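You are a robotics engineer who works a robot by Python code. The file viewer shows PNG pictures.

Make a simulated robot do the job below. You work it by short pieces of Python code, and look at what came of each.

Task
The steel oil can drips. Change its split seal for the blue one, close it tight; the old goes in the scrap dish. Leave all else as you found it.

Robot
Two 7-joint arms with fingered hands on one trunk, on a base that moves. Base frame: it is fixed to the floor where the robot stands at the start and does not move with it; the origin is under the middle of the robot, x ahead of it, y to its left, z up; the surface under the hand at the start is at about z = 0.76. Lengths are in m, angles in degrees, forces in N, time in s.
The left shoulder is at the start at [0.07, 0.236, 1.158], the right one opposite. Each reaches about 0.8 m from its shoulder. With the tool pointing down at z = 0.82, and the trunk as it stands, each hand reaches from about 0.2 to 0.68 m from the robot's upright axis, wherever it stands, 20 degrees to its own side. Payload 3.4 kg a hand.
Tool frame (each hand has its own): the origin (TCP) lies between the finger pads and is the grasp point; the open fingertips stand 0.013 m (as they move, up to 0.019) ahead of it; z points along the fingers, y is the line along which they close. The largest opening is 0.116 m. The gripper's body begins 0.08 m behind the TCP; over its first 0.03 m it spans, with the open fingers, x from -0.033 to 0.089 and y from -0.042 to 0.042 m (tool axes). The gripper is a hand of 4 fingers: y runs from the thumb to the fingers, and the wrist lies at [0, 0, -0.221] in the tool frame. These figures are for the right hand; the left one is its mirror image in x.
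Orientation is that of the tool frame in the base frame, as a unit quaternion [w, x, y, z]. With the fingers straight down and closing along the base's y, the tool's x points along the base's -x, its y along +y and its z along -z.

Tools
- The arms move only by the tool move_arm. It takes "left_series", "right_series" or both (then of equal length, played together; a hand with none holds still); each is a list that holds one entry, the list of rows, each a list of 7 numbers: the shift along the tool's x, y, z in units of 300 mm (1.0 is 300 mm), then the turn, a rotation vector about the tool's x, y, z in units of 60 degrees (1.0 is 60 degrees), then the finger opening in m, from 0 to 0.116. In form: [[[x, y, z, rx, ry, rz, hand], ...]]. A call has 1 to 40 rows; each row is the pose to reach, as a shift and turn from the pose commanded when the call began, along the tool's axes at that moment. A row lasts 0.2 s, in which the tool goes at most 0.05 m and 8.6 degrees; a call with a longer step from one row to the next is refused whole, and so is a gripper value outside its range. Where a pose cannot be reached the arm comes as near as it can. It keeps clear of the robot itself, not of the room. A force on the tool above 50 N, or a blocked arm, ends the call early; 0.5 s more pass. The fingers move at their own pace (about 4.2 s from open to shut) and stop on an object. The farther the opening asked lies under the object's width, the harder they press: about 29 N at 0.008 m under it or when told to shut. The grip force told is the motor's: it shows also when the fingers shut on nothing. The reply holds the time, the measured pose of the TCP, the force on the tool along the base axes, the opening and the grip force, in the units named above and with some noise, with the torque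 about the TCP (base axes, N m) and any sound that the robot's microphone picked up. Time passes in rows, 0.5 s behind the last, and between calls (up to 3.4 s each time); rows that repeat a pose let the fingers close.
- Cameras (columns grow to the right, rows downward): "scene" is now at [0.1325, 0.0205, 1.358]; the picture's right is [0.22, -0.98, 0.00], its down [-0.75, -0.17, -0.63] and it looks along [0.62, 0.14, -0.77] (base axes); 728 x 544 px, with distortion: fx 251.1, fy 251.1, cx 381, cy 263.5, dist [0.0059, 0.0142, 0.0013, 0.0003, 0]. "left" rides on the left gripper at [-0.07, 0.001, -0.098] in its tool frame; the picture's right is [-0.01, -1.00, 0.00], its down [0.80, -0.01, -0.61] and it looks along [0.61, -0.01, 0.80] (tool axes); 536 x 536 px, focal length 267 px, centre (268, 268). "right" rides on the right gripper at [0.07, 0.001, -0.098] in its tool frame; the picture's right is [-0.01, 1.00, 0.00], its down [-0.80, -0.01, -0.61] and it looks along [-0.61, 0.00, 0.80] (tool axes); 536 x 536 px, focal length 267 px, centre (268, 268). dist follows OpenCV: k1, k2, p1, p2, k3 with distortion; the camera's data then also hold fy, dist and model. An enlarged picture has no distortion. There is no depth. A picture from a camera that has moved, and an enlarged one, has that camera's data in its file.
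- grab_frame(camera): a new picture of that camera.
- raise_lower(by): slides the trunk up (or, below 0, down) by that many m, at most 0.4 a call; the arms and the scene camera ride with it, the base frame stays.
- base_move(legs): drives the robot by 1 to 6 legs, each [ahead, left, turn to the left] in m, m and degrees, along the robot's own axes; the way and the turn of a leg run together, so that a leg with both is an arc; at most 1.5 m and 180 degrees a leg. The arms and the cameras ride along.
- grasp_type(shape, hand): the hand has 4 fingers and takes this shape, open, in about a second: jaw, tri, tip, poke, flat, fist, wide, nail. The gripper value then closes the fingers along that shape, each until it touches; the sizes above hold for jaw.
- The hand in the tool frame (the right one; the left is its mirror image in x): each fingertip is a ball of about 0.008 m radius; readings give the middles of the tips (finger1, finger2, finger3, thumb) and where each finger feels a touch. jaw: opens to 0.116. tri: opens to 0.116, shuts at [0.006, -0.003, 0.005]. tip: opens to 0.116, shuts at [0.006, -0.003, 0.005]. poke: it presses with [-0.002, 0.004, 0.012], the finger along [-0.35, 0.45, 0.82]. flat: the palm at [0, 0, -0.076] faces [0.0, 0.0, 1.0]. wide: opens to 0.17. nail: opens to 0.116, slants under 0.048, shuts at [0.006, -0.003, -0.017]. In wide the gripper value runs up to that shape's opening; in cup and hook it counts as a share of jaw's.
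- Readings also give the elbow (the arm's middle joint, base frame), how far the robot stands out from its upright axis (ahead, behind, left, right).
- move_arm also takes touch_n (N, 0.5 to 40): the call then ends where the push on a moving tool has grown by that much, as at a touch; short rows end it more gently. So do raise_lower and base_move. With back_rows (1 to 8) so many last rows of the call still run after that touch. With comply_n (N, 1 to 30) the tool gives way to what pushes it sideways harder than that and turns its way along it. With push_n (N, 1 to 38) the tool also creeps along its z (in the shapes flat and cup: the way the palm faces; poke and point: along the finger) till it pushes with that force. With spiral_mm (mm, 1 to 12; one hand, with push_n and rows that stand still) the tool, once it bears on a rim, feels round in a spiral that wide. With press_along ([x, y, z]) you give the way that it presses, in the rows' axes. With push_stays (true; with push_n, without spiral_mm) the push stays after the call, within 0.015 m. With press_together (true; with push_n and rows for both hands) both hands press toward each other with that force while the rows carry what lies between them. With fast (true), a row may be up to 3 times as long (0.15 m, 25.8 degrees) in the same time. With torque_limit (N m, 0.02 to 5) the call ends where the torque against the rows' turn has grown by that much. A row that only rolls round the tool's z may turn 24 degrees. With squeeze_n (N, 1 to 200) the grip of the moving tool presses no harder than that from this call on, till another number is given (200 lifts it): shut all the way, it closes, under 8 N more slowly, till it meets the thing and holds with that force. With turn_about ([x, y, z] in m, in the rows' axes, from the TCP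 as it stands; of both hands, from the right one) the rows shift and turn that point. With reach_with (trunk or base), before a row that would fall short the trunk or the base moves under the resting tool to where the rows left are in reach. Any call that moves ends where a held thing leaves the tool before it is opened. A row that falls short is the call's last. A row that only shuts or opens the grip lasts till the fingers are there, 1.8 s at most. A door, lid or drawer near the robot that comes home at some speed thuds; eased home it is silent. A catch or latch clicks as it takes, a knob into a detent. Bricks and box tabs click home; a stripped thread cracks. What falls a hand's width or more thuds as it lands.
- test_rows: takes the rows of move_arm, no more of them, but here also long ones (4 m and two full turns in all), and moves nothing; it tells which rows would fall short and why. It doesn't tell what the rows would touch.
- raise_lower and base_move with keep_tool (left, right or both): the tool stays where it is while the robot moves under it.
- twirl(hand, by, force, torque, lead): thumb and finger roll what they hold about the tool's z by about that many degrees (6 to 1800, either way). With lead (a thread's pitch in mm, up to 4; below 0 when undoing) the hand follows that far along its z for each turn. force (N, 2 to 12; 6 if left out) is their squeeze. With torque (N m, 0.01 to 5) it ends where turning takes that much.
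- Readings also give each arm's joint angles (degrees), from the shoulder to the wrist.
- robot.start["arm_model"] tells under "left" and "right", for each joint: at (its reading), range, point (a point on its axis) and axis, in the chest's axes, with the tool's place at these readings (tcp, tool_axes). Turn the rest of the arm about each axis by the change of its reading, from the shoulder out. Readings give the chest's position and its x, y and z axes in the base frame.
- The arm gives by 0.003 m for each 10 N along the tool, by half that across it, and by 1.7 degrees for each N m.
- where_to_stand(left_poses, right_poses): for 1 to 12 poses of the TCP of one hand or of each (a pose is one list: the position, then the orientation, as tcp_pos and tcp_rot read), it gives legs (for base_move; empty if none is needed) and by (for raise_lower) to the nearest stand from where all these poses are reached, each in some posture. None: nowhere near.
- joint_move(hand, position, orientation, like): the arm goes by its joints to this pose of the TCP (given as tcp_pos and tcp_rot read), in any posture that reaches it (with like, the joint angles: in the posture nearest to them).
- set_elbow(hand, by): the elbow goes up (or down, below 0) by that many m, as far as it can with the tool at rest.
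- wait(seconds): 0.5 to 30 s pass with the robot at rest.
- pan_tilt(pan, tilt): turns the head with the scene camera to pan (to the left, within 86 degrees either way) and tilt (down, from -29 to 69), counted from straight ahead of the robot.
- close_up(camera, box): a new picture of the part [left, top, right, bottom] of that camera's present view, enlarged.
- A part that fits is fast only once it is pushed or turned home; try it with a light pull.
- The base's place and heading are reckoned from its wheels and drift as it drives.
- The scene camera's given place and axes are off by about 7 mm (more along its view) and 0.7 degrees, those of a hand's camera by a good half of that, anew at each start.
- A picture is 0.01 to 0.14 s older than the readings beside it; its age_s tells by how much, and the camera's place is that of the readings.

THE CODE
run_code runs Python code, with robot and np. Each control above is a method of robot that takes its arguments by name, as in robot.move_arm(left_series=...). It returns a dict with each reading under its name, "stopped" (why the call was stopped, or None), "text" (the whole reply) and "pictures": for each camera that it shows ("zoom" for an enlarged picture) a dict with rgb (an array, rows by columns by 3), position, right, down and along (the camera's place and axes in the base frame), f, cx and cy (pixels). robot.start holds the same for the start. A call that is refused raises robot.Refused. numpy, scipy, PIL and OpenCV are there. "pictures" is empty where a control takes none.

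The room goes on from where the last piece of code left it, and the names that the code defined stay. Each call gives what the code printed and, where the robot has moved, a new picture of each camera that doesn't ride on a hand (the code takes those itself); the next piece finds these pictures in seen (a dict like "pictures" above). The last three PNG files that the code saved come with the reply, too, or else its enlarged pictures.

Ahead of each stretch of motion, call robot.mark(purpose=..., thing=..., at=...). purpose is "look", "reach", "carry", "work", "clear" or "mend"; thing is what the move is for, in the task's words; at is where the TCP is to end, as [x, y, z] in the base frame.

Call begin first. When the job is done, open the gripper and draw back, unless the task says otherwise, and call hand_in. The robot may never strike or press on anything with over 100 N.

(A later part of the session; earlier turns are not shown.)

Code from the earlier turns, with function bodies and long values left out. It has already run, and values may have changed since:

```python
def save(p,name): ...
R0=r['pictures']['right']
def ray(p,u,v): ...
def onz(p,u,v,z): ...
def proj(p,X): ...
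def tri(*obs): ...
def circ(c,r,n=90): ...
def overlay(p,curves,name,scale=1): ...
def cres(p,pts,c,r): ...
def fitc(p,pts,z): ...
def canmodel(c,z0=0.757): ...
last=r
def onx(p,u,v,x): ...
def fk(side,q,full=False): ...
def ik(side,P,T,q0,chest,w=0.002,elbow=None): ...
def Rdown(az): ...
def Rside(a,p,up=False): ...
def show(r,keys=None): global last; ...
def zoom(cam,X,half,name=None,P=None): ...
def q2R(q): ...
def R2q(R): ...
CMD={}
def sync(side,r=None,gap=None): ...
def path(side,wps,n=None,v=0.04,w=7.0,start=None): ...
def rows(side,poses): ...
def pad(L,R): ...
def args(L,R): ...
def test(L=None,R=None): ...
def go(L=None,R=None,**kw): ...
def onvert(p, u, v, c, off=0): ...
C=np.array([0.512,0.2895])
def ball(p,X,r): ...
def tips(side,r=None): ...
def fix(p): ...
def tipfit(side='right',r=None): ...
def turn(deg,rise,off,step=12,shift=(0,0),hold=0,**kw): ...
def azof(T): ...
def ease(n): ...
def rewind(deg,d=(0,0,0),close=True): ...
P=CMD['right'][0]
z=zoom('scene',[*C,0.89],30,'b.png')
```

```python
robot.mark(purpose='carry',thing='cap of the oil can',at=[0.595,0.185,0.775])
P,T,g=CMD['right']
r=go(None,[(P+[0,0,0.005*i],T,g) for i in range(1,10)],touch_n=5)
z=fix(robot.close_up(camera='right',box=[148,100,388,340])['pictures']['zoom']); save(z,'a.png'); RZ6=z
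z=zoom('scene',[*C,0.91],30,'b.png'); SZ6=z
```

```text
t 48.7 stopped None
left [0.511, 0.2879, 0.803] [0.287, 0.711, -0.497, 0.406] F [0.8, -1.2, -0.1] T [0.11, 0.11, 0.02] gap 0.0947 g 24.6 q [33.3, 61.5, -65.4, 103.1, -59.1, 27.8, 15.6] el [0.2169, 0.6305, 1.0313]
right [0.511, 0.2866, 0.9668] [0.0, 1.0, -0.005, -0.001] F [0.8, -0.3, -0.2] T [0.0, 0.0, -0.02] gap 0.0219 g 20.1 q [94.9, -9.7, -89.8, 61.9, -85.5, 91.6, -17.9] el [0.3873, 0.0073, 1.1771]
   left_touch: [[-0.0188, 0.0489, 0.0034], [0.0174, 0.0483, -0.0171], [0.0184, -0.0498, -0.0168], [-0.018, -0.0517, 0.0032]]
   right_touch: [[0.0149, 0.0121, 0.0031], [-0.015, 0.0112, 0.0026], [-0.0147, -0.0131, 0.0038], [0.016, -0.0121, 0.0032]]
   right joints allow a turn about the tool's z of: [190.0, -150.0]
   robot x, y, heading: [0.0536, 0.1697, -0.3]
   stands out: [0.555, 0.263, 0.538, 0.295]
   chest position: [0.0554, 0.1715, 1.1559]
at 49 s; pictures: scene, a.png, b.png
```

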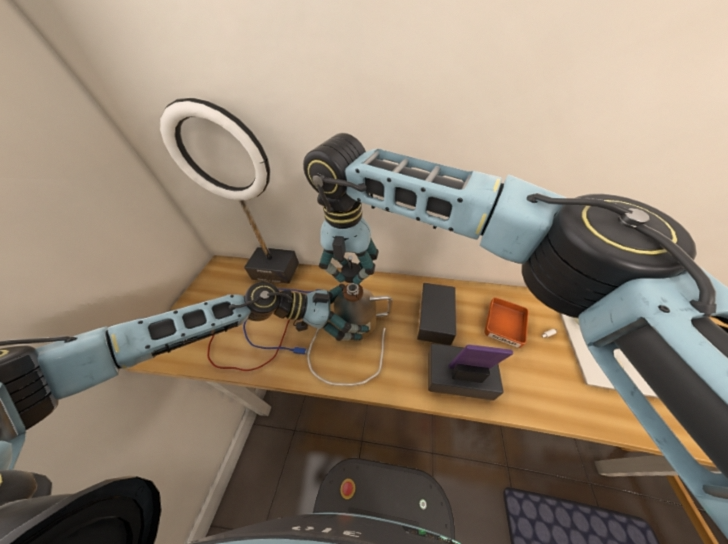

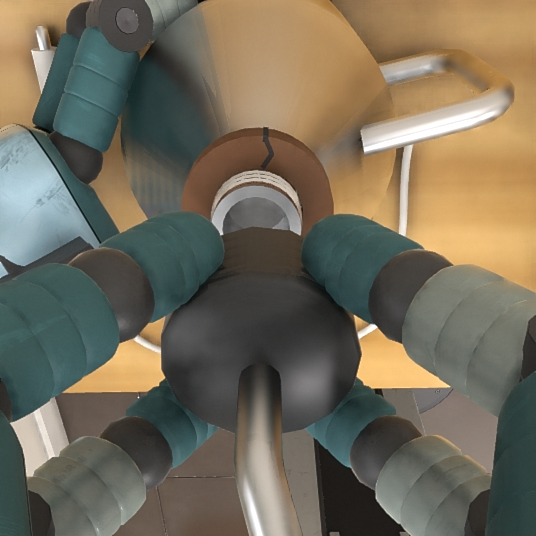

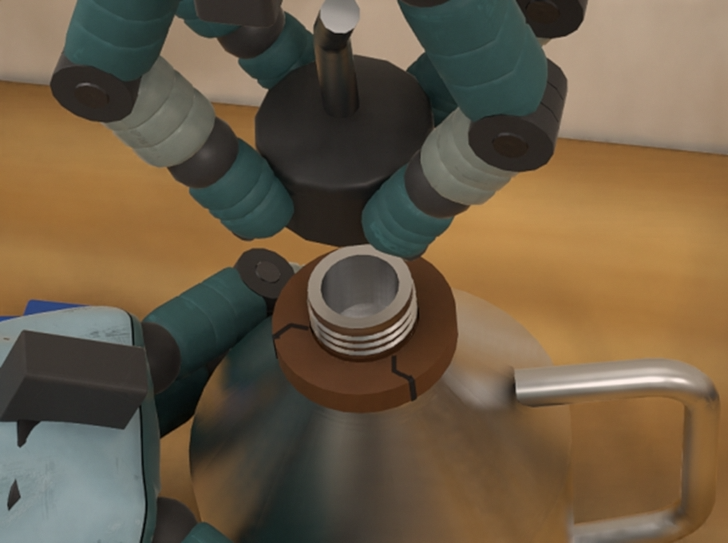

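```python
SZ7=zoom('scene',[0.55,-0.02,0.77],55,'a.png')
for n,(u,v,z) in dict(boxFR=(261,70,0.80),boxBR=(259,190,0.80),boxFL=(334,73,0.8),dishFL=(201,106,0.785),dishBL=(191,185,0.785),dishFR=(128,86,0.785),dishBR=(129,171,0.785)).items(): print(n,onz(fix(R0),u,v,z))
neckS=[(307,287),(320,258),(360,244),(400,258),(413,285),(400,314),(360,328),(322,316)]
sealS=[(273,320),(290,272),(430,262),(456,305),(448,350),(412,381),(365,391),(310,378),(280,345)]
for z in (0.903,0.906,0.909): print('neck',z,fitc(SZ6,neckS,z))
for z in (0.891,0.893,0.895): print('seal',z,fitc(SZ6,sealS,z))
overlay(SZ7,[circ([0.565,-0.003,0.757],0.02),circ([0.565,-0.003,0.757],0.033),circ([0.555,-0.097,0.76],0.0225)],'a.png')
```

```text
boxFR [0.4767 0.0474 0.8   ]
boxBR [0.6197 0.0408 0.8   ]
boxFL [0.4803 0.1324 0.8   ]
dishFL [ 0.5134 -0.0312  0.785 ]
dishBL [ 0.6167 -0.0633  0.785 ]
dishFR [ 0.4913 -0.1183  0.785 ]
dishBR [ 0.5948 -0.151   0.785 ]
neck 0.903 (array([0.5131, 0.2907, 0.013 ]), 0.0005)
neck 0.906 (array([0.5109, 0.2899, 0.013 ]), 0.0005)
neck 0.909 (array([0.5088, 0.2892, 0.0129]), 0.0005)
seal 0.891 (array([0.5129, 0.2902, 0.0232]), 0.001)
seal 0.893 (array([0.5115, 0.2898, 0.0231]), 0.001)
seal 0.895 (array([0.5101, 0.2893, 0.023 ]), 0.001)
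at 49 s; pictures: a.png
```

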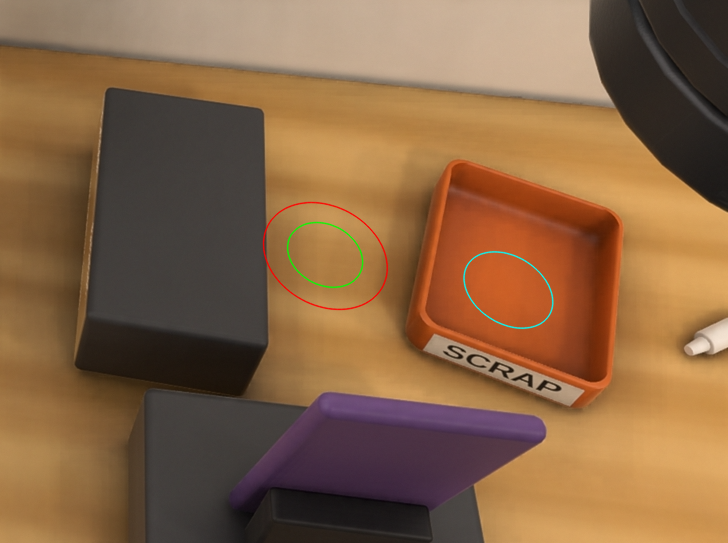

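```python
sync('right'); SP=np.array([0.585,-0.002])
Rp=path('right',[([0.56,0.10,0.935],Rdown(-50),0.012),([0.584,0.002,0.865],Rdown(-88),0.012),([*SP,0.812],Rdown(-90),0.012)])
test(None,Rp)
r=go(None,Rp)
p=fix(robot.grab_frame(camera='right')['pictures']['right']); t=np.array(r['right_tcp_pos'])
overlay(p,[circ([*t[:2],0.757],0.02)]+[circ([*X[:2],0.785],0.012) for X in tips('right')],'a.png',2)
z=zoom('scene',[0.57,-0.02,0.79],45,'b.png')
```

```text
every row is in reach
right fingertips at the last pose, as now bent (base frame): [[0.573, -0.019, 0.808], [0.572, 0.019, 0.808], [0.603, 0.02, 0.808], [0.603, -0.018, 0.808]]
t 53.5 stopped None
left [0.5109, 0.2877, 0.8031] [0.285, 0.711, -0.496, 0.408] F [0.8, 0.5, 0.1] T [0.08, 0.1, -0.02] gap 0.0947 g 24.0 q [33.1, 61.6, -65.2, 103.1, -58.8, 27.9, 15.2] el [0.2149, 0.6337, 1.0348]
right [0.5871, 0.0036, 0.8098] [-0.003, 0.708, -0.706, -0.001] F [-0.7, -0.3, -0.3] T [0.01, 0.0, 0.0] gap 0.0222 g 20.0 q [80.6, 33.0, -98.0, 79.0, -95.5, 75.3, 47.0] el [0.3592, -0.1921, 1.1106]
   left_touch: [[-0.0189, 0.0482, 0.004], [0.0187, 0.0477, -0.0166], [0.0194, -0.0504, -0.0174], [-0.0195, -0.0512, 0.0032]]
   right_touch: [[0.0154, 0.0113, 0.003], [-0.0149, 0.0114, 0.0032], [-0.0153, -0.0118, 0.0031], [0.0144, -0.0125, 0.0034]]
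   right joints allow a turn about the tool's z of: [120.0, -210.0]
   robot x, y, heading: [0.0536, 0.1697, -0.3]
   stands out: [0.592, 0.263, 0.537, 0.43]
   chest position: [0.0548, 0.1701, 1.1561]
at 54 s; pictures: scene, a.png, b.png
```

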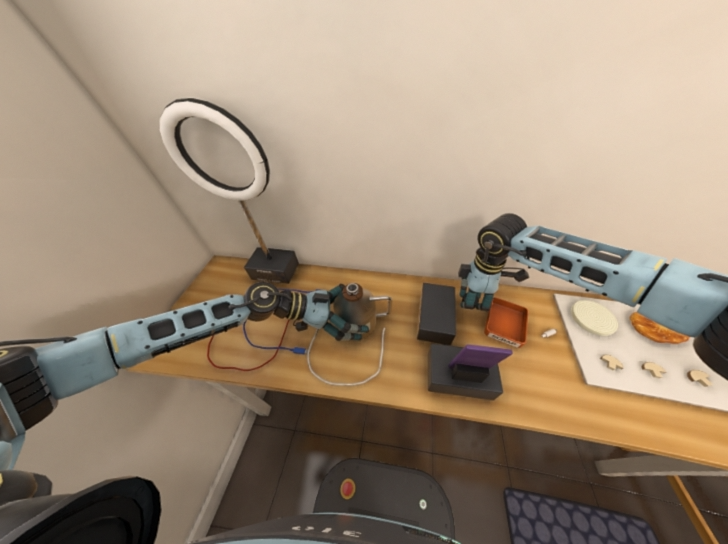

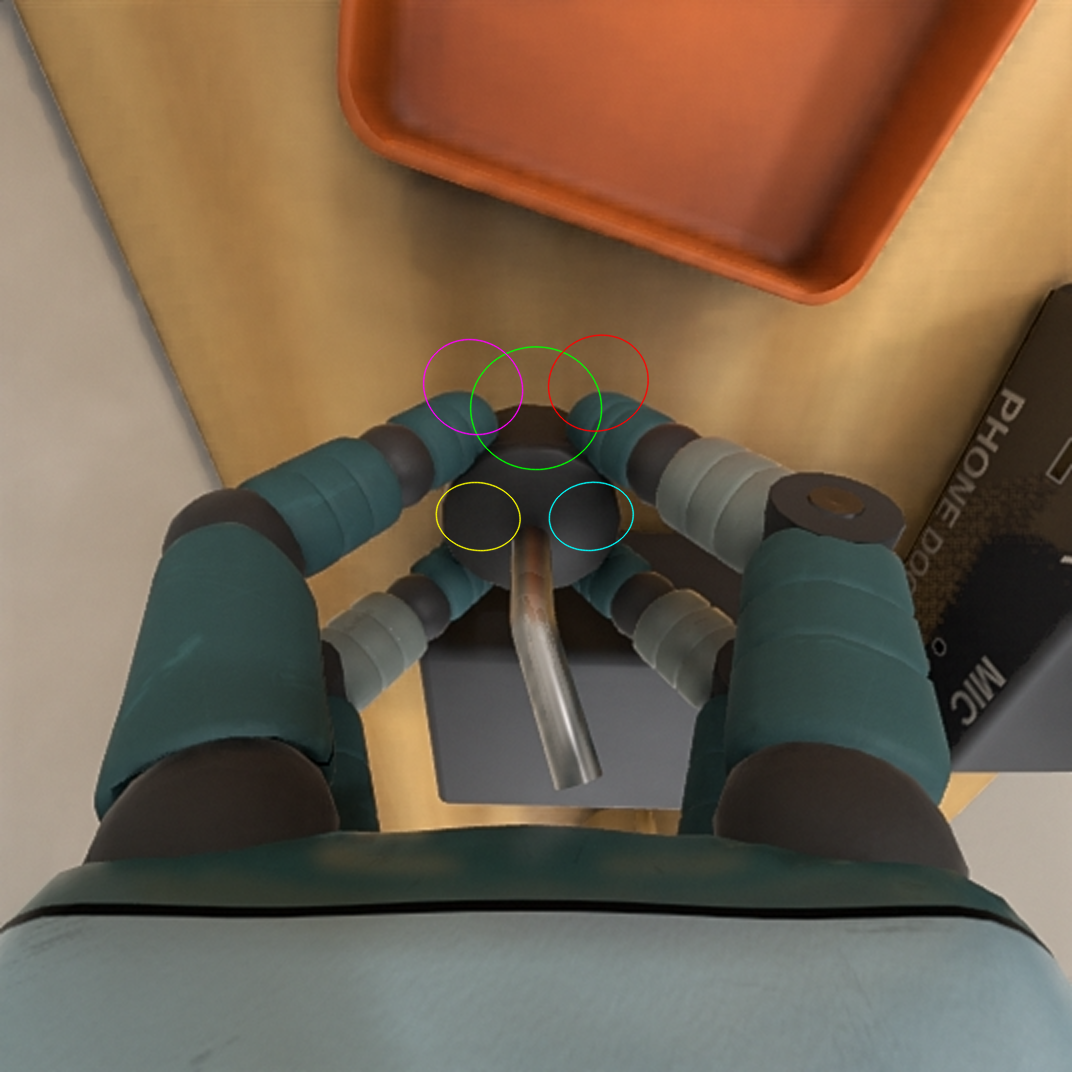

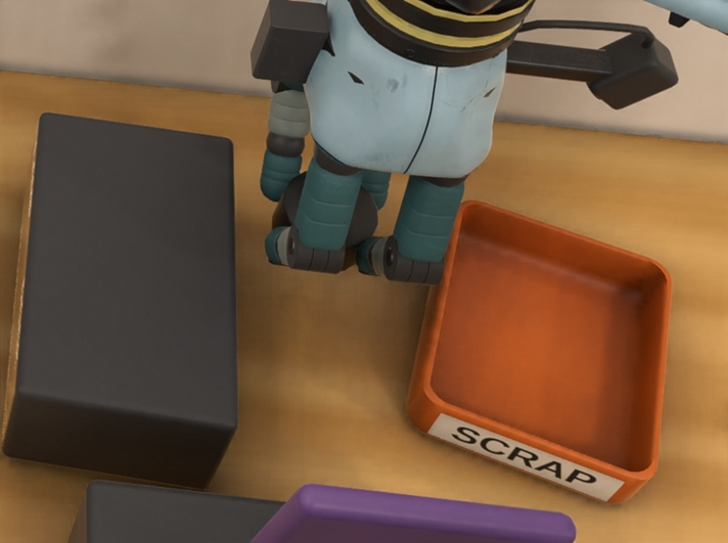

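```python
print(onz(p,212,328,0.803),onz(p,410,152,0.785),onz(p,190,79,0.785))
sync('right'); P,T,g=CMD['right']; SP=np.array([0.587,-0.001])
Rp=[(np.array([*(P[:2]+(SP-P[:2])*min(1,i/3)),z]),Rdown(-90),g) for i,z in enumerate([0.804,0.798,0.792,0.787,0.783,0.780,0.778,0.776,0.774,0.772,0.770,0.768],1)]
r=go(None,Rp,touch_n=3)
z=zoom('scene',[0.57,-0.02,0.79],45,'b.png')
z=fix(robot.close_up(camera='right',box=[148,140,388,380])['pictures']['zoom']); save(z,'a.png')
SZ8=zoom('scene',[*C,0.89],30,'c.png')
```

```text
[0.6214 0.062  0.803 ] [ 0.524  -0.0344  0.785 ] [ 0.6162 -0.0612  0.785 ]
t 56.6 stopped stopped in row 12 (right hand): the force on the tool changed by as much as was asked; the commanded pose now lies on the row's line, as far along as the tool got
left [0.5109, 0.2877, 0.803] [0.286, 0.712, -0.497, 0.406] F [-0.1, -1.4, -0.2] T [0.1, 0.0, 0.02] gap 0.0947 g 23.8 q [33.3, 61.6, -65.3, 103.0, -59.0, 28.0, 15.4] el [0.218, 0.6295, 1.0331]
right [0.5881, -0.0045, 0.7739] [0.001, 0.709, -0.706, 0.002] F [0.5, 0.3, 0.8] T [-0.01, 0.0, 0.0] gap 0.0215 g 25.9 q [77.0, 31.6, -99.2, 74.7, -97.2, 71.8, 45.0] el [0.362, -0.186, 1.0952]
   left_touch: [[-0.0186, 0.0479, 0.0039], [0.0183, 0.0484, -0.0166], [0.0188, -0.0496, -0.0175], [-0.019, -0.0507, 0.0031]]
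   right_touch: [[0.0151, 0.0119, 0.0027], [-0.0145, 0.0122, 0.0031], [-0.015, -0.0116, 0.0031], [0.0159, -0.0123, 0.0028]]
   right joints allow a turn about the tool's z of: [130.0, -210.0]
   robot x, y, heading: [0.0536, 0.1697, -0.3]
   stands out: [0.593, 0.263, 0.536, 0.425]
   chest position: [0.0545, 0.1698, 1.1561]
   stopped in row 12 (right hand): the force on the tool changed by as much as was asked; the commanded pose now lies on the row's line, as far along as the tool got
at 57 s; pictures: scene, b.png, a.png, c.png
```

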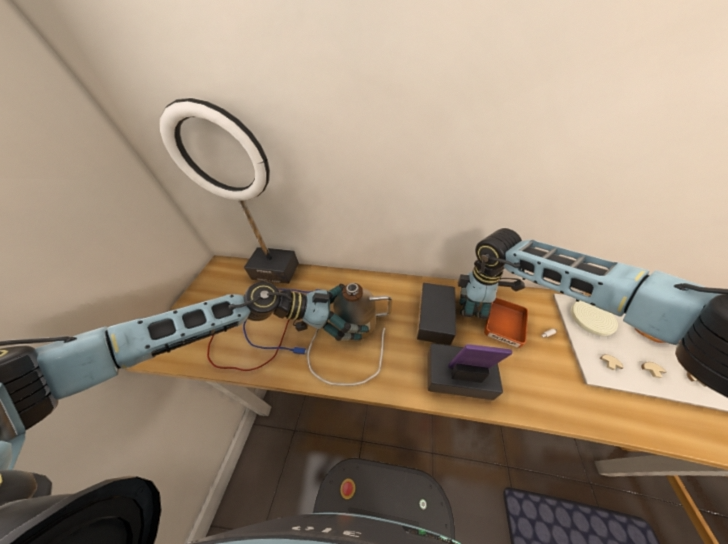

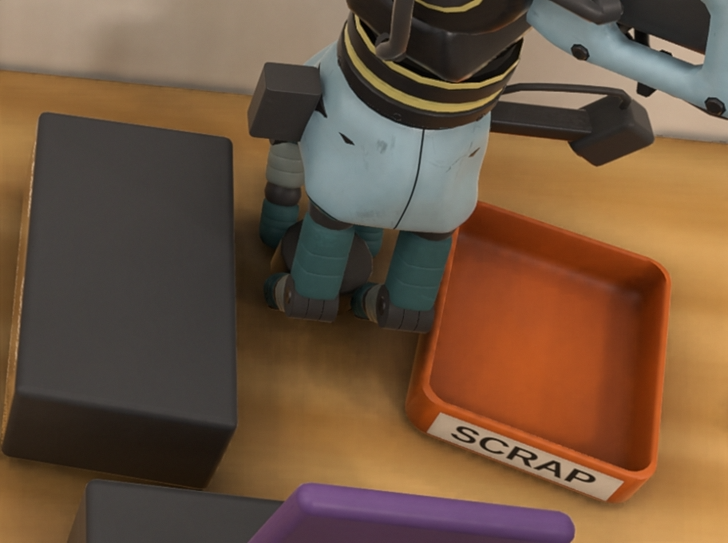

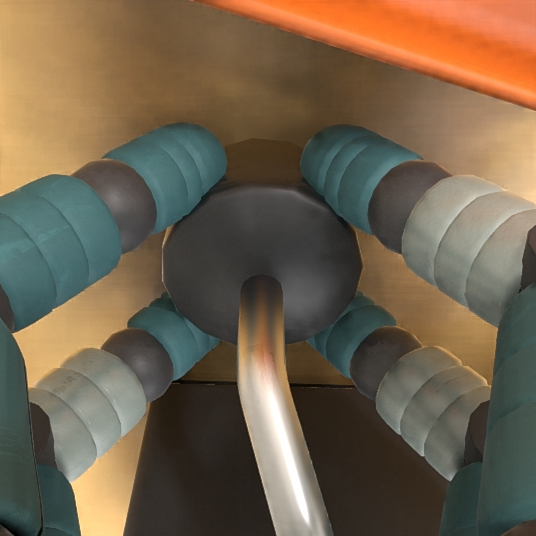

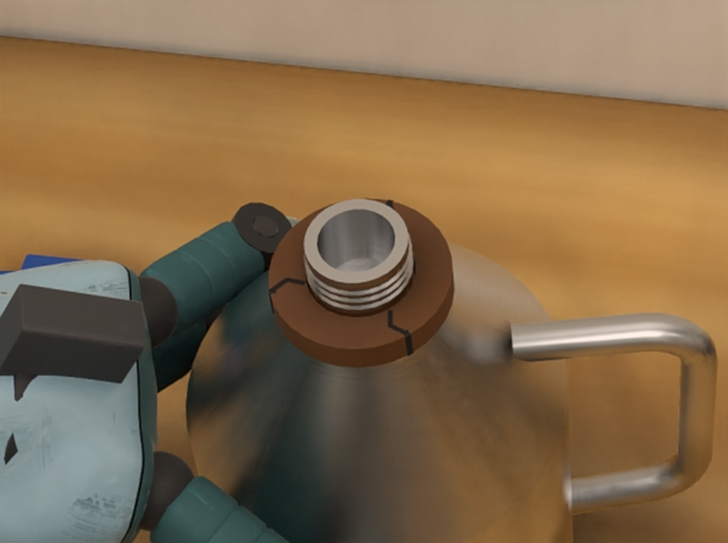

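```python
CAPPOSE=np.array(last['right_tcp_pos']); CAPIMG=z
P,T,g=CMD['right']
robot.mark(purpose='clear',thing='cap of the oil can',at=[0.588,-0.004,0.86])
r=go(None,[(P,T,0.046)]+path('right',[(P+[0,0,0.088],T,0.046)],n=4,start=(P,T,0.046)))
CAPREF=fix(robot.close_up(camera='right',box=[148,60,388,300])['pictures']['zoom']); save(CAPREF,'a.png'); CAPREF_r=r
sync('right')
robot.mark(purpose='reach',thing='split seal',at=[0.5115,0.289,0.892])
Rp=path('right',[([0.56,0.10,0.925],Rdown(-82),0.046),([0.5115,0.289,0.935],Rdown(-70),0.046)])
r=go(None,Rp)
RZ9=fix(robot.close_up(camera='right',box=[168,110,368,310])['pictures']['zoom']); t=np.array(r['right_tcp_pos'])
overlay(RZ9,[circ([*t[:2],0.905],0.013),circ([*t[:2],0.893],0.023)],'b.png',2)
SZ9=zoom('scene',[0.57,-0.02,0.79],45,'c.png')
```

```text
t 59.0 stopped None
left [0.5109, 0.2877, 0.803] [0.286, 0.712, -0.497, 0.406] F [0.3, -1.4, 0.4] T [0.09, 0.04, 0.01] gap 0.0947 g 24.0 q [33.2, 61.6, -65.3, 103.0, -58.9, 28.0, 15.4] el [0.218, 0.6295, 1.0331]
right [0.5856, -0.0053, 0.8598] [0.001, 0.708, -0.706, 0.003] F [-0.1, 0.5, 0.0] T [0.0, 0.0, 0.01] gap 0.0464 g 0.1 q [84.9, 36.0, -95.4, 82.9, -93.6, 81.1, 47.2] el [0.3576, -0.2053, 1.1331]
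   left_touch: [[-0.0185, 0.0485, 0.0036], [0.0183, 0.0475, -0.0165], [0.0195, -0.0496, -0.0173], [-0.0192, -0.0513, 0.0033]]
   right joints allow a turn about the tool's z of: [120.0, -210.0]
   robot x, y, heading: [0.0536, 0.1697, -0.3]
   stands out: [0.598, 0.263, 0.536, 0.441]
   chest position: [0.0544, 0.1698, 1.1561]
t 62.4 stopped None
left [0.5109, 0.2881, 0.803] [0.286, 0.712, -0.497, 0.406] F [-0.5, -0.6, -0.4] T [0.08, 0.03, 0.04] gap 0.0947 g 23.9 q [33.4, 61.5, -65.5, 103.0, -59.2, 27.9, 15.7] el [0.218, 0.6295, 1.0331]
right [0.511, 0.2906, 0.9369] [-0.002, 0.818, -0.575, 0.0] F [-1.1, 0.2, -0.4] T [-0.03, -0.03, 0.01] gap 0.0464 g 0.1 q [90.9, -10.1, -90.3, 61.8, -89.1, 89.6, 52.0] el [0.3861, 0.0069, 1.1601]
   left_touch: [[-0.0188, 0.0485, 0.0036], [0.0183, 0.0482, -0.0172], [0.0191, -0.0494, -0.0169], [-0.0191, -0.0513, 0.0035]]
   right joints allow a turn about the tool's z of: [120.0, -220.0]
   robot x, y, heading: [0.0536, 0.1697, -0.3]
   stands out: [0.529, 0.263, 0.537, 0.295]
   chest position: [0.0548, 0.1701, 1.1545]
at 62 s; pictures: scene, a.png, b.png, c.png
```

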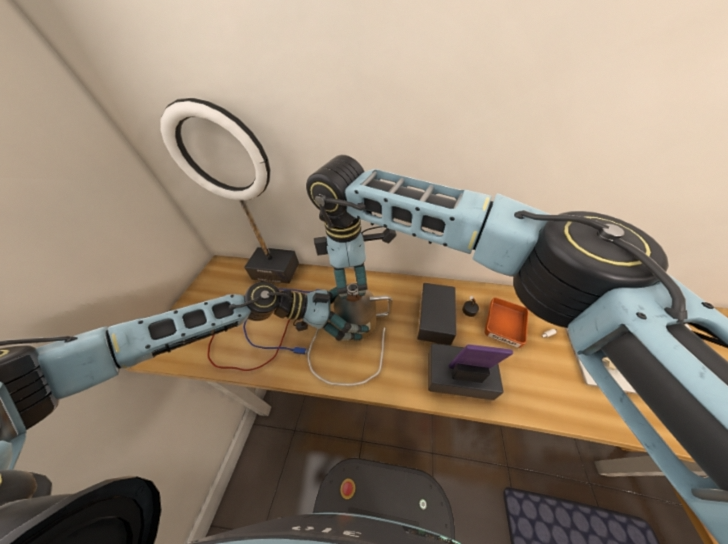

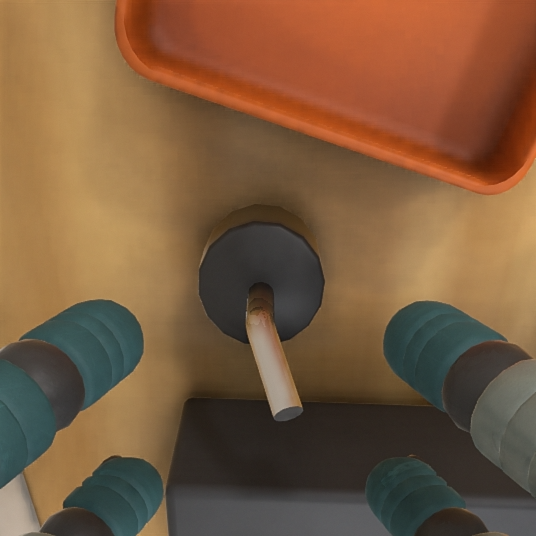

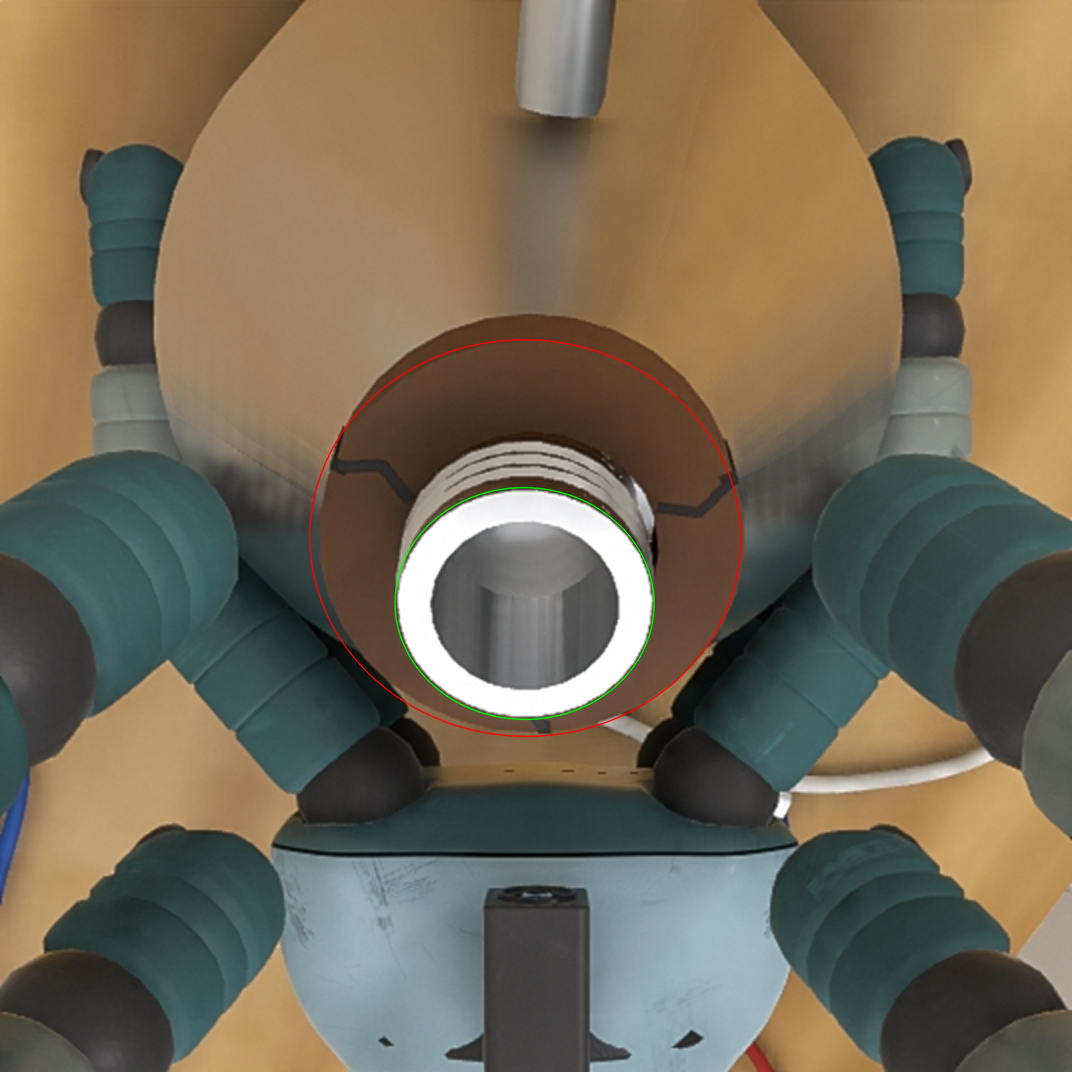

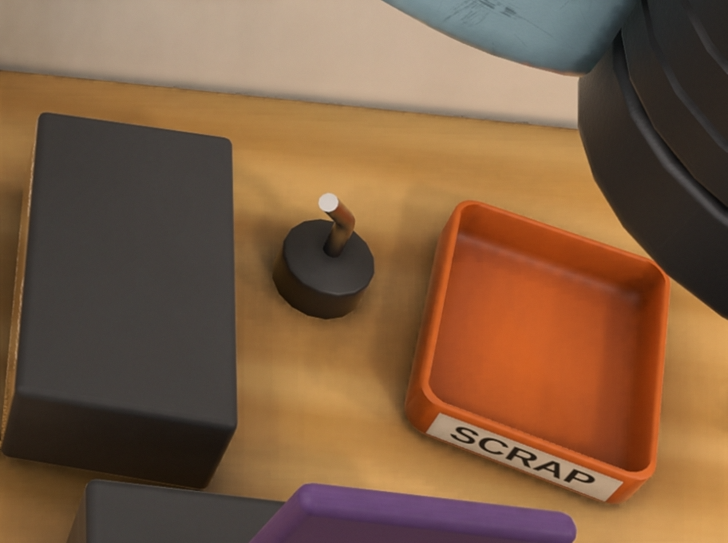

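```python
sync('right'); P,T,g=CMD['right']
G=np.array([0.5108,0.2903,0.892])
r=go(None,path('right',[(G,Rdown(-70),0.046)],n=4)+[(G,Rdown(-70),0.02)]*2,squeeze_n=10)
print(r['right_fingertips'],tipfit())
RZ10=fix(robot.close_up(camera='right',box=[168,140,368,340])['pictures']['zoom']); t=np.array(r['right_tcp_pos']); SEAL_r=r
overlay(RZ10,[circ([*t[:2],0.905],0.013),circ([*t[:2],0.893],0.0225)],'a.png',2)
z=zoom('scene',[*C,0.89],30,'b.png')
```

```text
t 64.8 stopped None
left [0.511, 0.2881, 0.8031] [0.287, 0.711, -0.497, 0.406] F [0.6, -0.3, 0.3] T [0.05, 0.06, 0.02] gap 0.0947 g 23.9 q [33.4, 61.5, -65.5, 103.0, -59.1, 28.0, 15.7] el [0.218, 0.6295, 1.0331]
right [0.5139, 0.2887, 0.8925] [0.001, 0.821, -0.571, -0.003] F [-1.8, -0.2, 0.1] T [0.03, -0.05, 0.0] gap 0.0235 g 7.3 q [86.6, -10.4, -93.6, 60.4, -91.3, 85.7, 50.6] el [0.3858, 0.0085, 1.1379]
   left_mean force: [0.12, 0.27, 0.22]
   left_touch: [[-0.0187, 0.0486, 0.0043], [0.0184, 0.0474, -0.017], [0.0194, -0.0498, -0.0177], [-0.0192, -0.0514, 0.0029]]
   right_mean force: [-1.4, -0.33, 0.4]
   right_touch: [[0.0144, 0.0155, -0.0004], [-0.0157, 0.0156, 0.002], [-0.0152, -0.0146, 0.0033], [0.0136, -0.0116, 0.0014]]
   right joints allow a turn about the tool's z of: [120.0, -220.0]
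   robot x, y, heading: [0.0536, 0.1697, -0.3]
   stands out: [0.528, 0.263, 0.537, 0.296]
   chest position: [0.0547, 0.1701, 1.1545]
[[0.0188, 0.0171, 0.0037], [-0.0189, 0.02, 0.0042], [-0.0193, -0.0175, 0.005], [0.0196, -0.0144, 0.0033]] [-0.0013  0.001   0.0259]
at 65 s; pictures: scene, a.png, b.png
```

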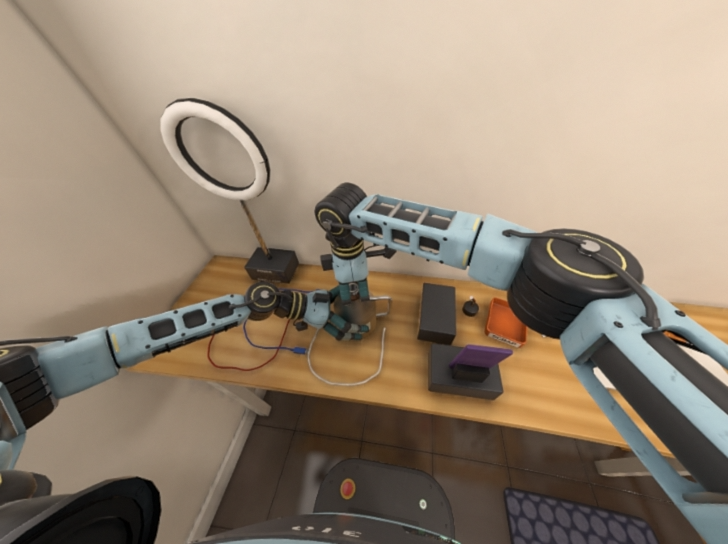

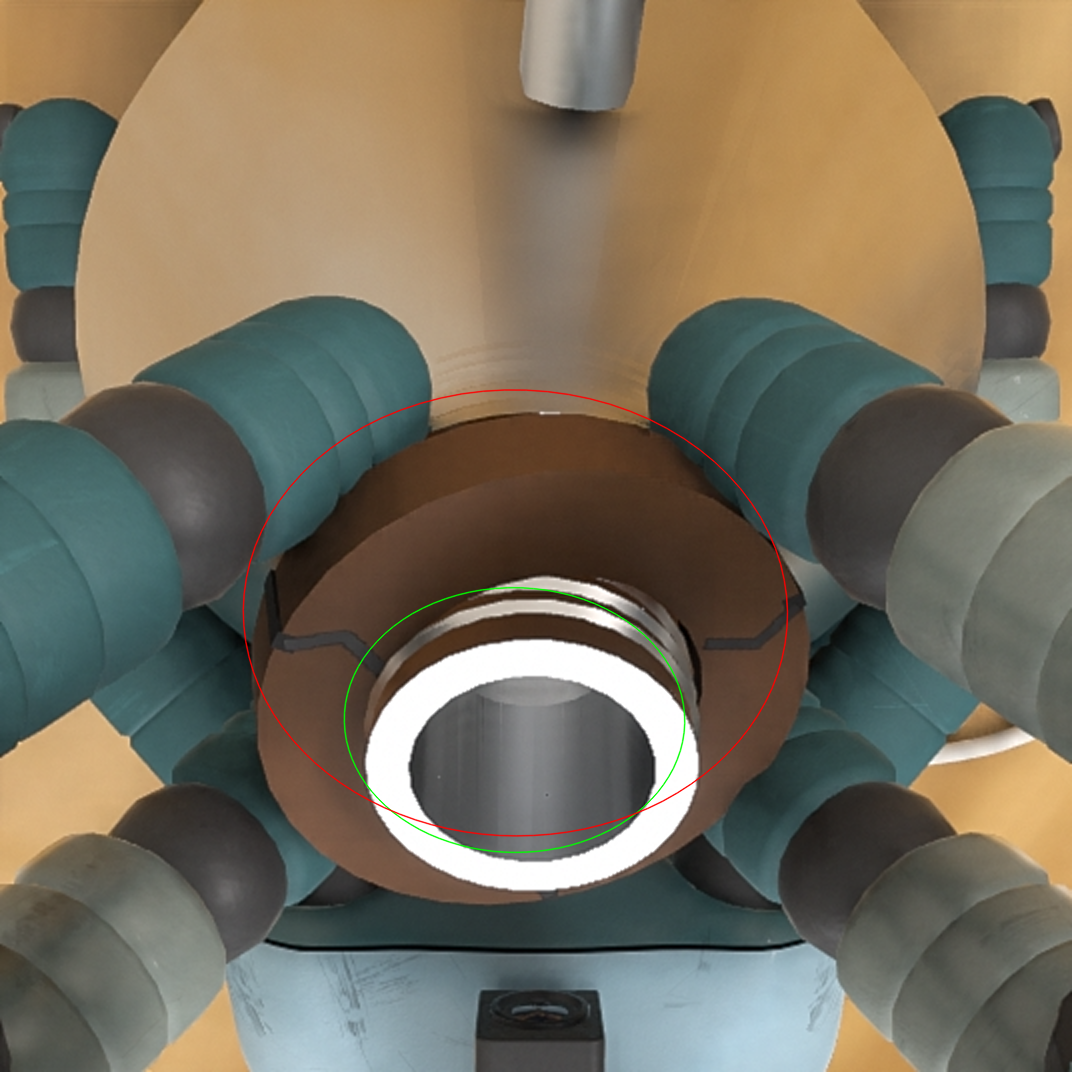

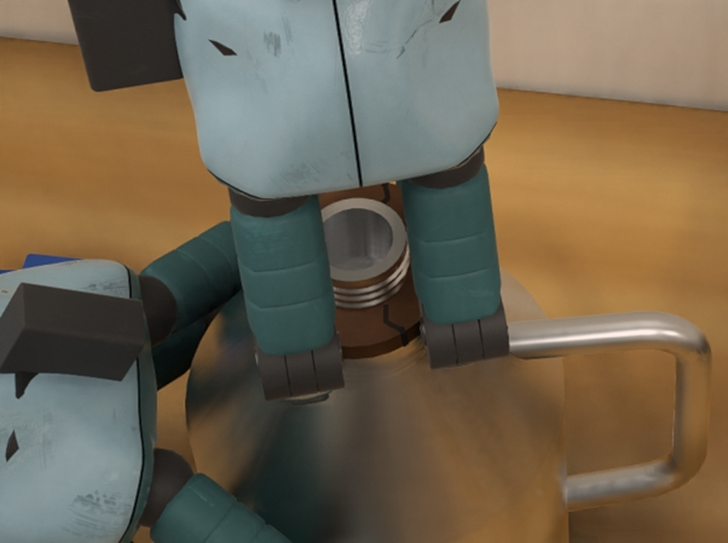

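```python
robot.mark(purpose='mend',thing='split seal',at=[0.512,0.2893,0.8965])
sync('right'); P,T,g=CMD['right']
G=np.array([0.5120,0.2893,0.8968])
r=go(None,[(P,T,0.044),(G,Rdown(-70),0.044)])
RZ10=fix(robot.close_up(camera='right',box=[168,140,368,340])['pictures']['zoom']); t=np.array(r['right_tcp_pos']); SEAL_r=r
overlay(RZ10,[circ([*t[:2],0.9085],0.0126),circ([*t[:2],0.896],0.022),circ([*t[:2],0.888],0.022)],'a.png',2)
z=zoom('scene',[*C,0.89],30,'b.png')
```

```text
t 66.5 stopped None
left [0.5109, 0.288, 0.803] [0.286, 0.712, -0.496, 0.407] F [-0.2, 0.5, -0.2] T [0.07, 0.04, 0.0] gap 0.0947 g 24.4 q [33.4, 61.5, -65.5, 103.1, -59.2, 27.9, 15.7] el [0.218, 0.6295, 1.0331]
right [0.5125, 0.2894, 0.8967] [-0.001, 0.818, -0.575, 0.0] F [-0.6, 0.3, 0.3] T [0.0, 0.0, 0.01] gap 0.0443 g 0.1 q [87.2, -10.4, -93.3, 61.0, -91.3, 86.0, 51.6] el [0.3869, 0.0108, 1.1422]
   left_touch: [[-0.0184, 0.0474, 0.0042], [0.0185, 0.0486, -0.0167], [0.0191, -0.0503, -0.0178], [-0.0197, -0.0516, 0.0031]]
   right joints allow a turn about the tool's z of: [120.0, -220.0]
   robot x, y, heading: [0.0536, 0.1697, -0.3]
   stands out: [0.53, 0.263, 0.538, 0.296]
   chest position: [0.0547, 0.1701, 1.1545]
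at 66 s; pictures: scene, a.png, b.png
```

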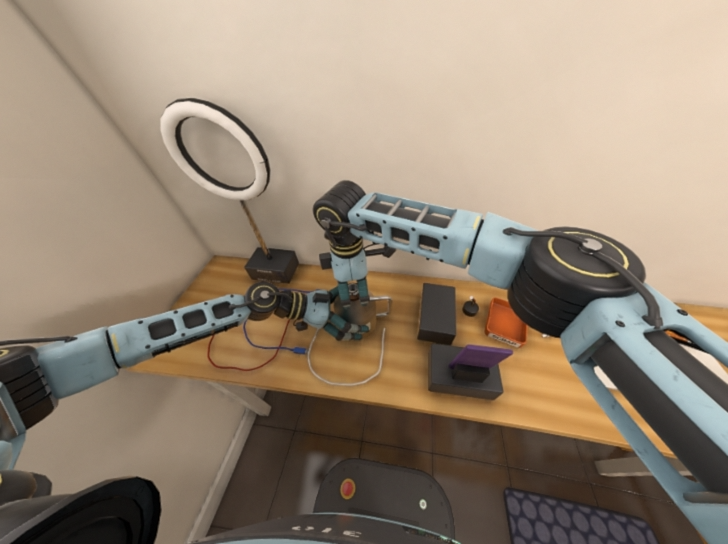

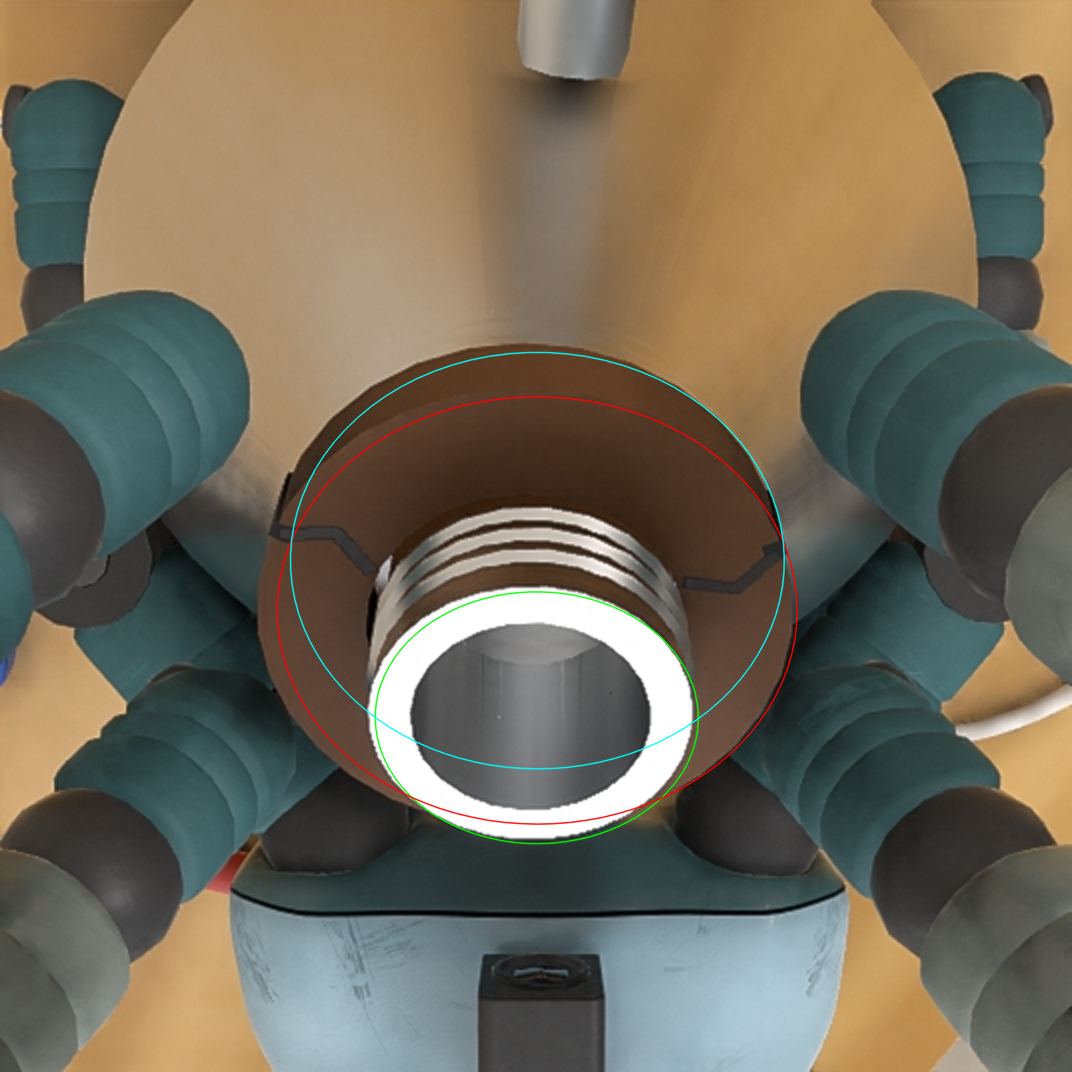

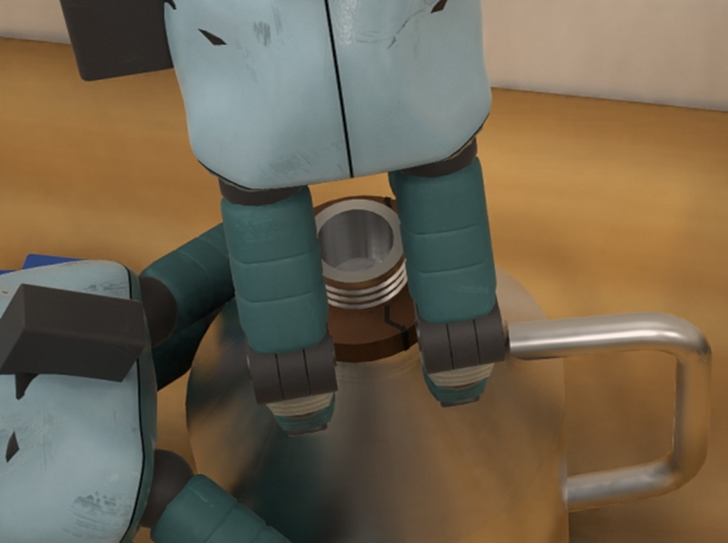

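```python
P,T,g=CMD['right']
r=go(None,[(P,T,0.02)]*2,squeeze_n=10)
print(r['right_fingertips'],tipfit())
RZ11=fix(robot.close_up(camera='right',box=[168,140,368,340])['pictures']['zoom']); t=np.array(r['right_tcp_pos']); SEAL_r=r
overlay(RZ11,[circ([*t[:2],0.9085],0.0126),circ([*t[:2],0.896],0.0225),circ([*t[:2],0.888],0.0225)],'a.png',2)
```

```text
t 67.5 stopped None
left [0.5109, 0.288, 0.803] [0.286, 0.712, -0.496, 0.407] F [-0.8, 0.4, 0.0] T [0.08, -0.01, 0.06] gap 0.0947 g 24.3 q [33.4, 61.5, -65.5, 103.1, -59.2, 27.9, 15.7] el [0.218, 0.6295, 1.0331]
right [0.5126, 0.2893, 0.8968] [-0.001, 0.818, -0.576, 0.0] F [-0.1, 0.2, -0.3] T [0.02, -0.01, 0.0] gap 0.0289 g 10.0 q [87.2, -10.4, -93.3, 60.9, -91.3, 86.0, 51.7] el [0.3869, 0.0108, 1.1422]
   left_mean force: [-0.16, 0.21, -0.04]
   left_touch: [[-0.0188, 0.0482, 0.0039], [0.0172, 0.0474, -0.0173], [0.0195, -0.0497, -0.0163], [-0.0193, -0.0509, 0.0033]]
   right_mean force: [0.02, -0.3, 0.02]
   right_touch: [[0.0154, 0.0167, 0.0041], [-0.0161, 0.0159, 0.0032], [-0.0168, -0.0162, 0.0035], [0.0158, -0.0157, 0.0042]]
   right joints allow a turn about the tool's z of: [120.0, -220.0]
   robot x, y, heading: [0.0536, 0.1697, -0.3]
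   stands out: [0.528, 0.263, 0.538, 0.295]
   chest position: [0.0548, 0.1701, 1.1545]
[[0.0188, 0.0202, 0.0041], [-0.0185, 0.0207, 0.0039], [-0.0188, -0.0207, 0.0037], [0.0185, -0.0201, 0.0039]] [-0.0003  0.      0.0277]
at 68 s; pictures: scene, a.png
```

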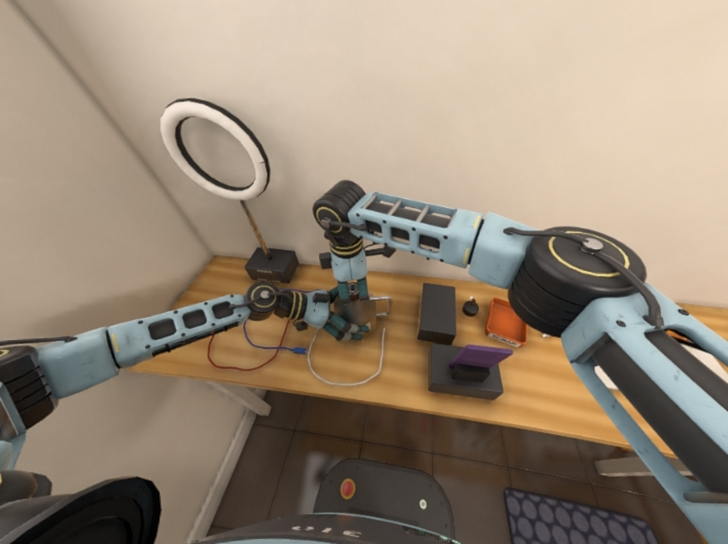

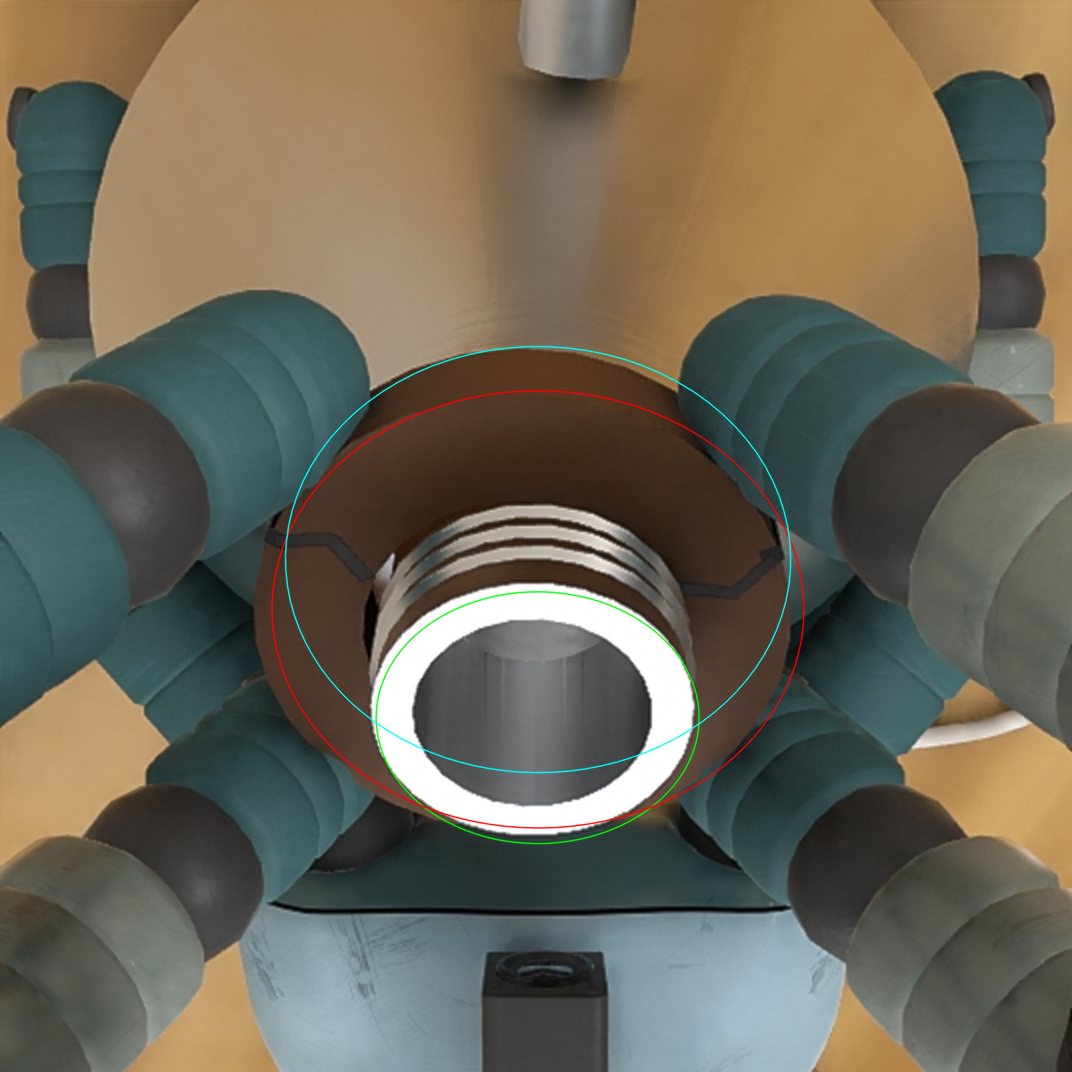

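```python
robot.mark(purpose='carry',thing='split seal',at=[0.554,-0.091,0.777])
P,T,g=CMD['right']
r=go(None,[(P+[-0.0004*min(i,1),0,0.005*i],T,g) for i in range(1,7)],touch_n=4)
print(r['right_fingertips'],tipfit())
RZ12=fix(robot.close_up(camera='right',box=[168,140,368,340])['pictures']['zoom']); t=np.array(r['right_tcp_pos']); SEAL2_r=r
overlay(RZ12,[circ([*t[:2],0.9085],0.0126),circ(t-[0,0,0.001],0.0225),circ([*t[:2],0.888],0.02)],'a.png',2)
print('dish',[onz(SZ9,u,v,0.786) for u,v in [(455,198),(674,265),(658,482),(418,398)]])
print(onz(SZ9,545,345,0.762))
```

```text
t 69.3 stopped None
left [0.5109, 0.288, 0.803] [0.286, 0.712, -0.496, 0.407] F [-0.4, -0.1, -0.3] T [0.09, 0.04, 0.0] gap 0.0947 g 24.3 q [33.4, 61.5, -65.5, 103.1, -59.2, 27.9, 15.7] el [0.218, 0.6295, 1.0331]
right [0.5101, 0.2904, 0.9266] [0.0, 0.818, -0.576, 0.0] F [-0.2, 0.4, -0.3] T [-0.06, -0.01, 0.01] gap 0.0286 g 10.2 q [90.1, -10.2, -91.2, 61.9, -89.6, 88.8, 52.3] el [0.3872, 0.0075, 1.1532]
   left_touch: [[-0.0189, 0.0476, 0.0038], [0.0189, 0.0482, -0.0166], [0.0194, -0.0502, -0.0165], [-0.0193, -0.0502, 0.0029]]
   right_touch: [[0.0147, 0.0167, 0.0037], [-0.016, 0.0162, 0.0045], [-0.0165, -0.0161, 0.0046], [0.0147, -0.016, 0.004]]
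   right joints allow a turn about the tool's z of: [120.0, -220.0]
   robot x, y, heading: [0.0536, 0.1697, -0.3]
   stands out: [0.528, 0.263, 0.538, 0.295]
   chest position: [0.0548, 0.1701, 1.1545]
[[0.0188, 0.0202, 0.0041], [-0.0185, 0.0207, 0.0039], [-0.0188, -0.0207, 0.0037], [0.0185, -0.0201, 0.0039]] [-0.0003  0.      0.0277]
dish [array([ 0.6177, -0.0667,  0.786 ]), array([ 0.5945, -0.1563,  0.786 ]), array([ 0.4901, -0.1251,  0.786 ]), array([ 0.5141, -0.0363,  0.786 ])]
[ 0.5613 -0.1042  0.762 ]
at 69 s; pictures: scene, a.png
```

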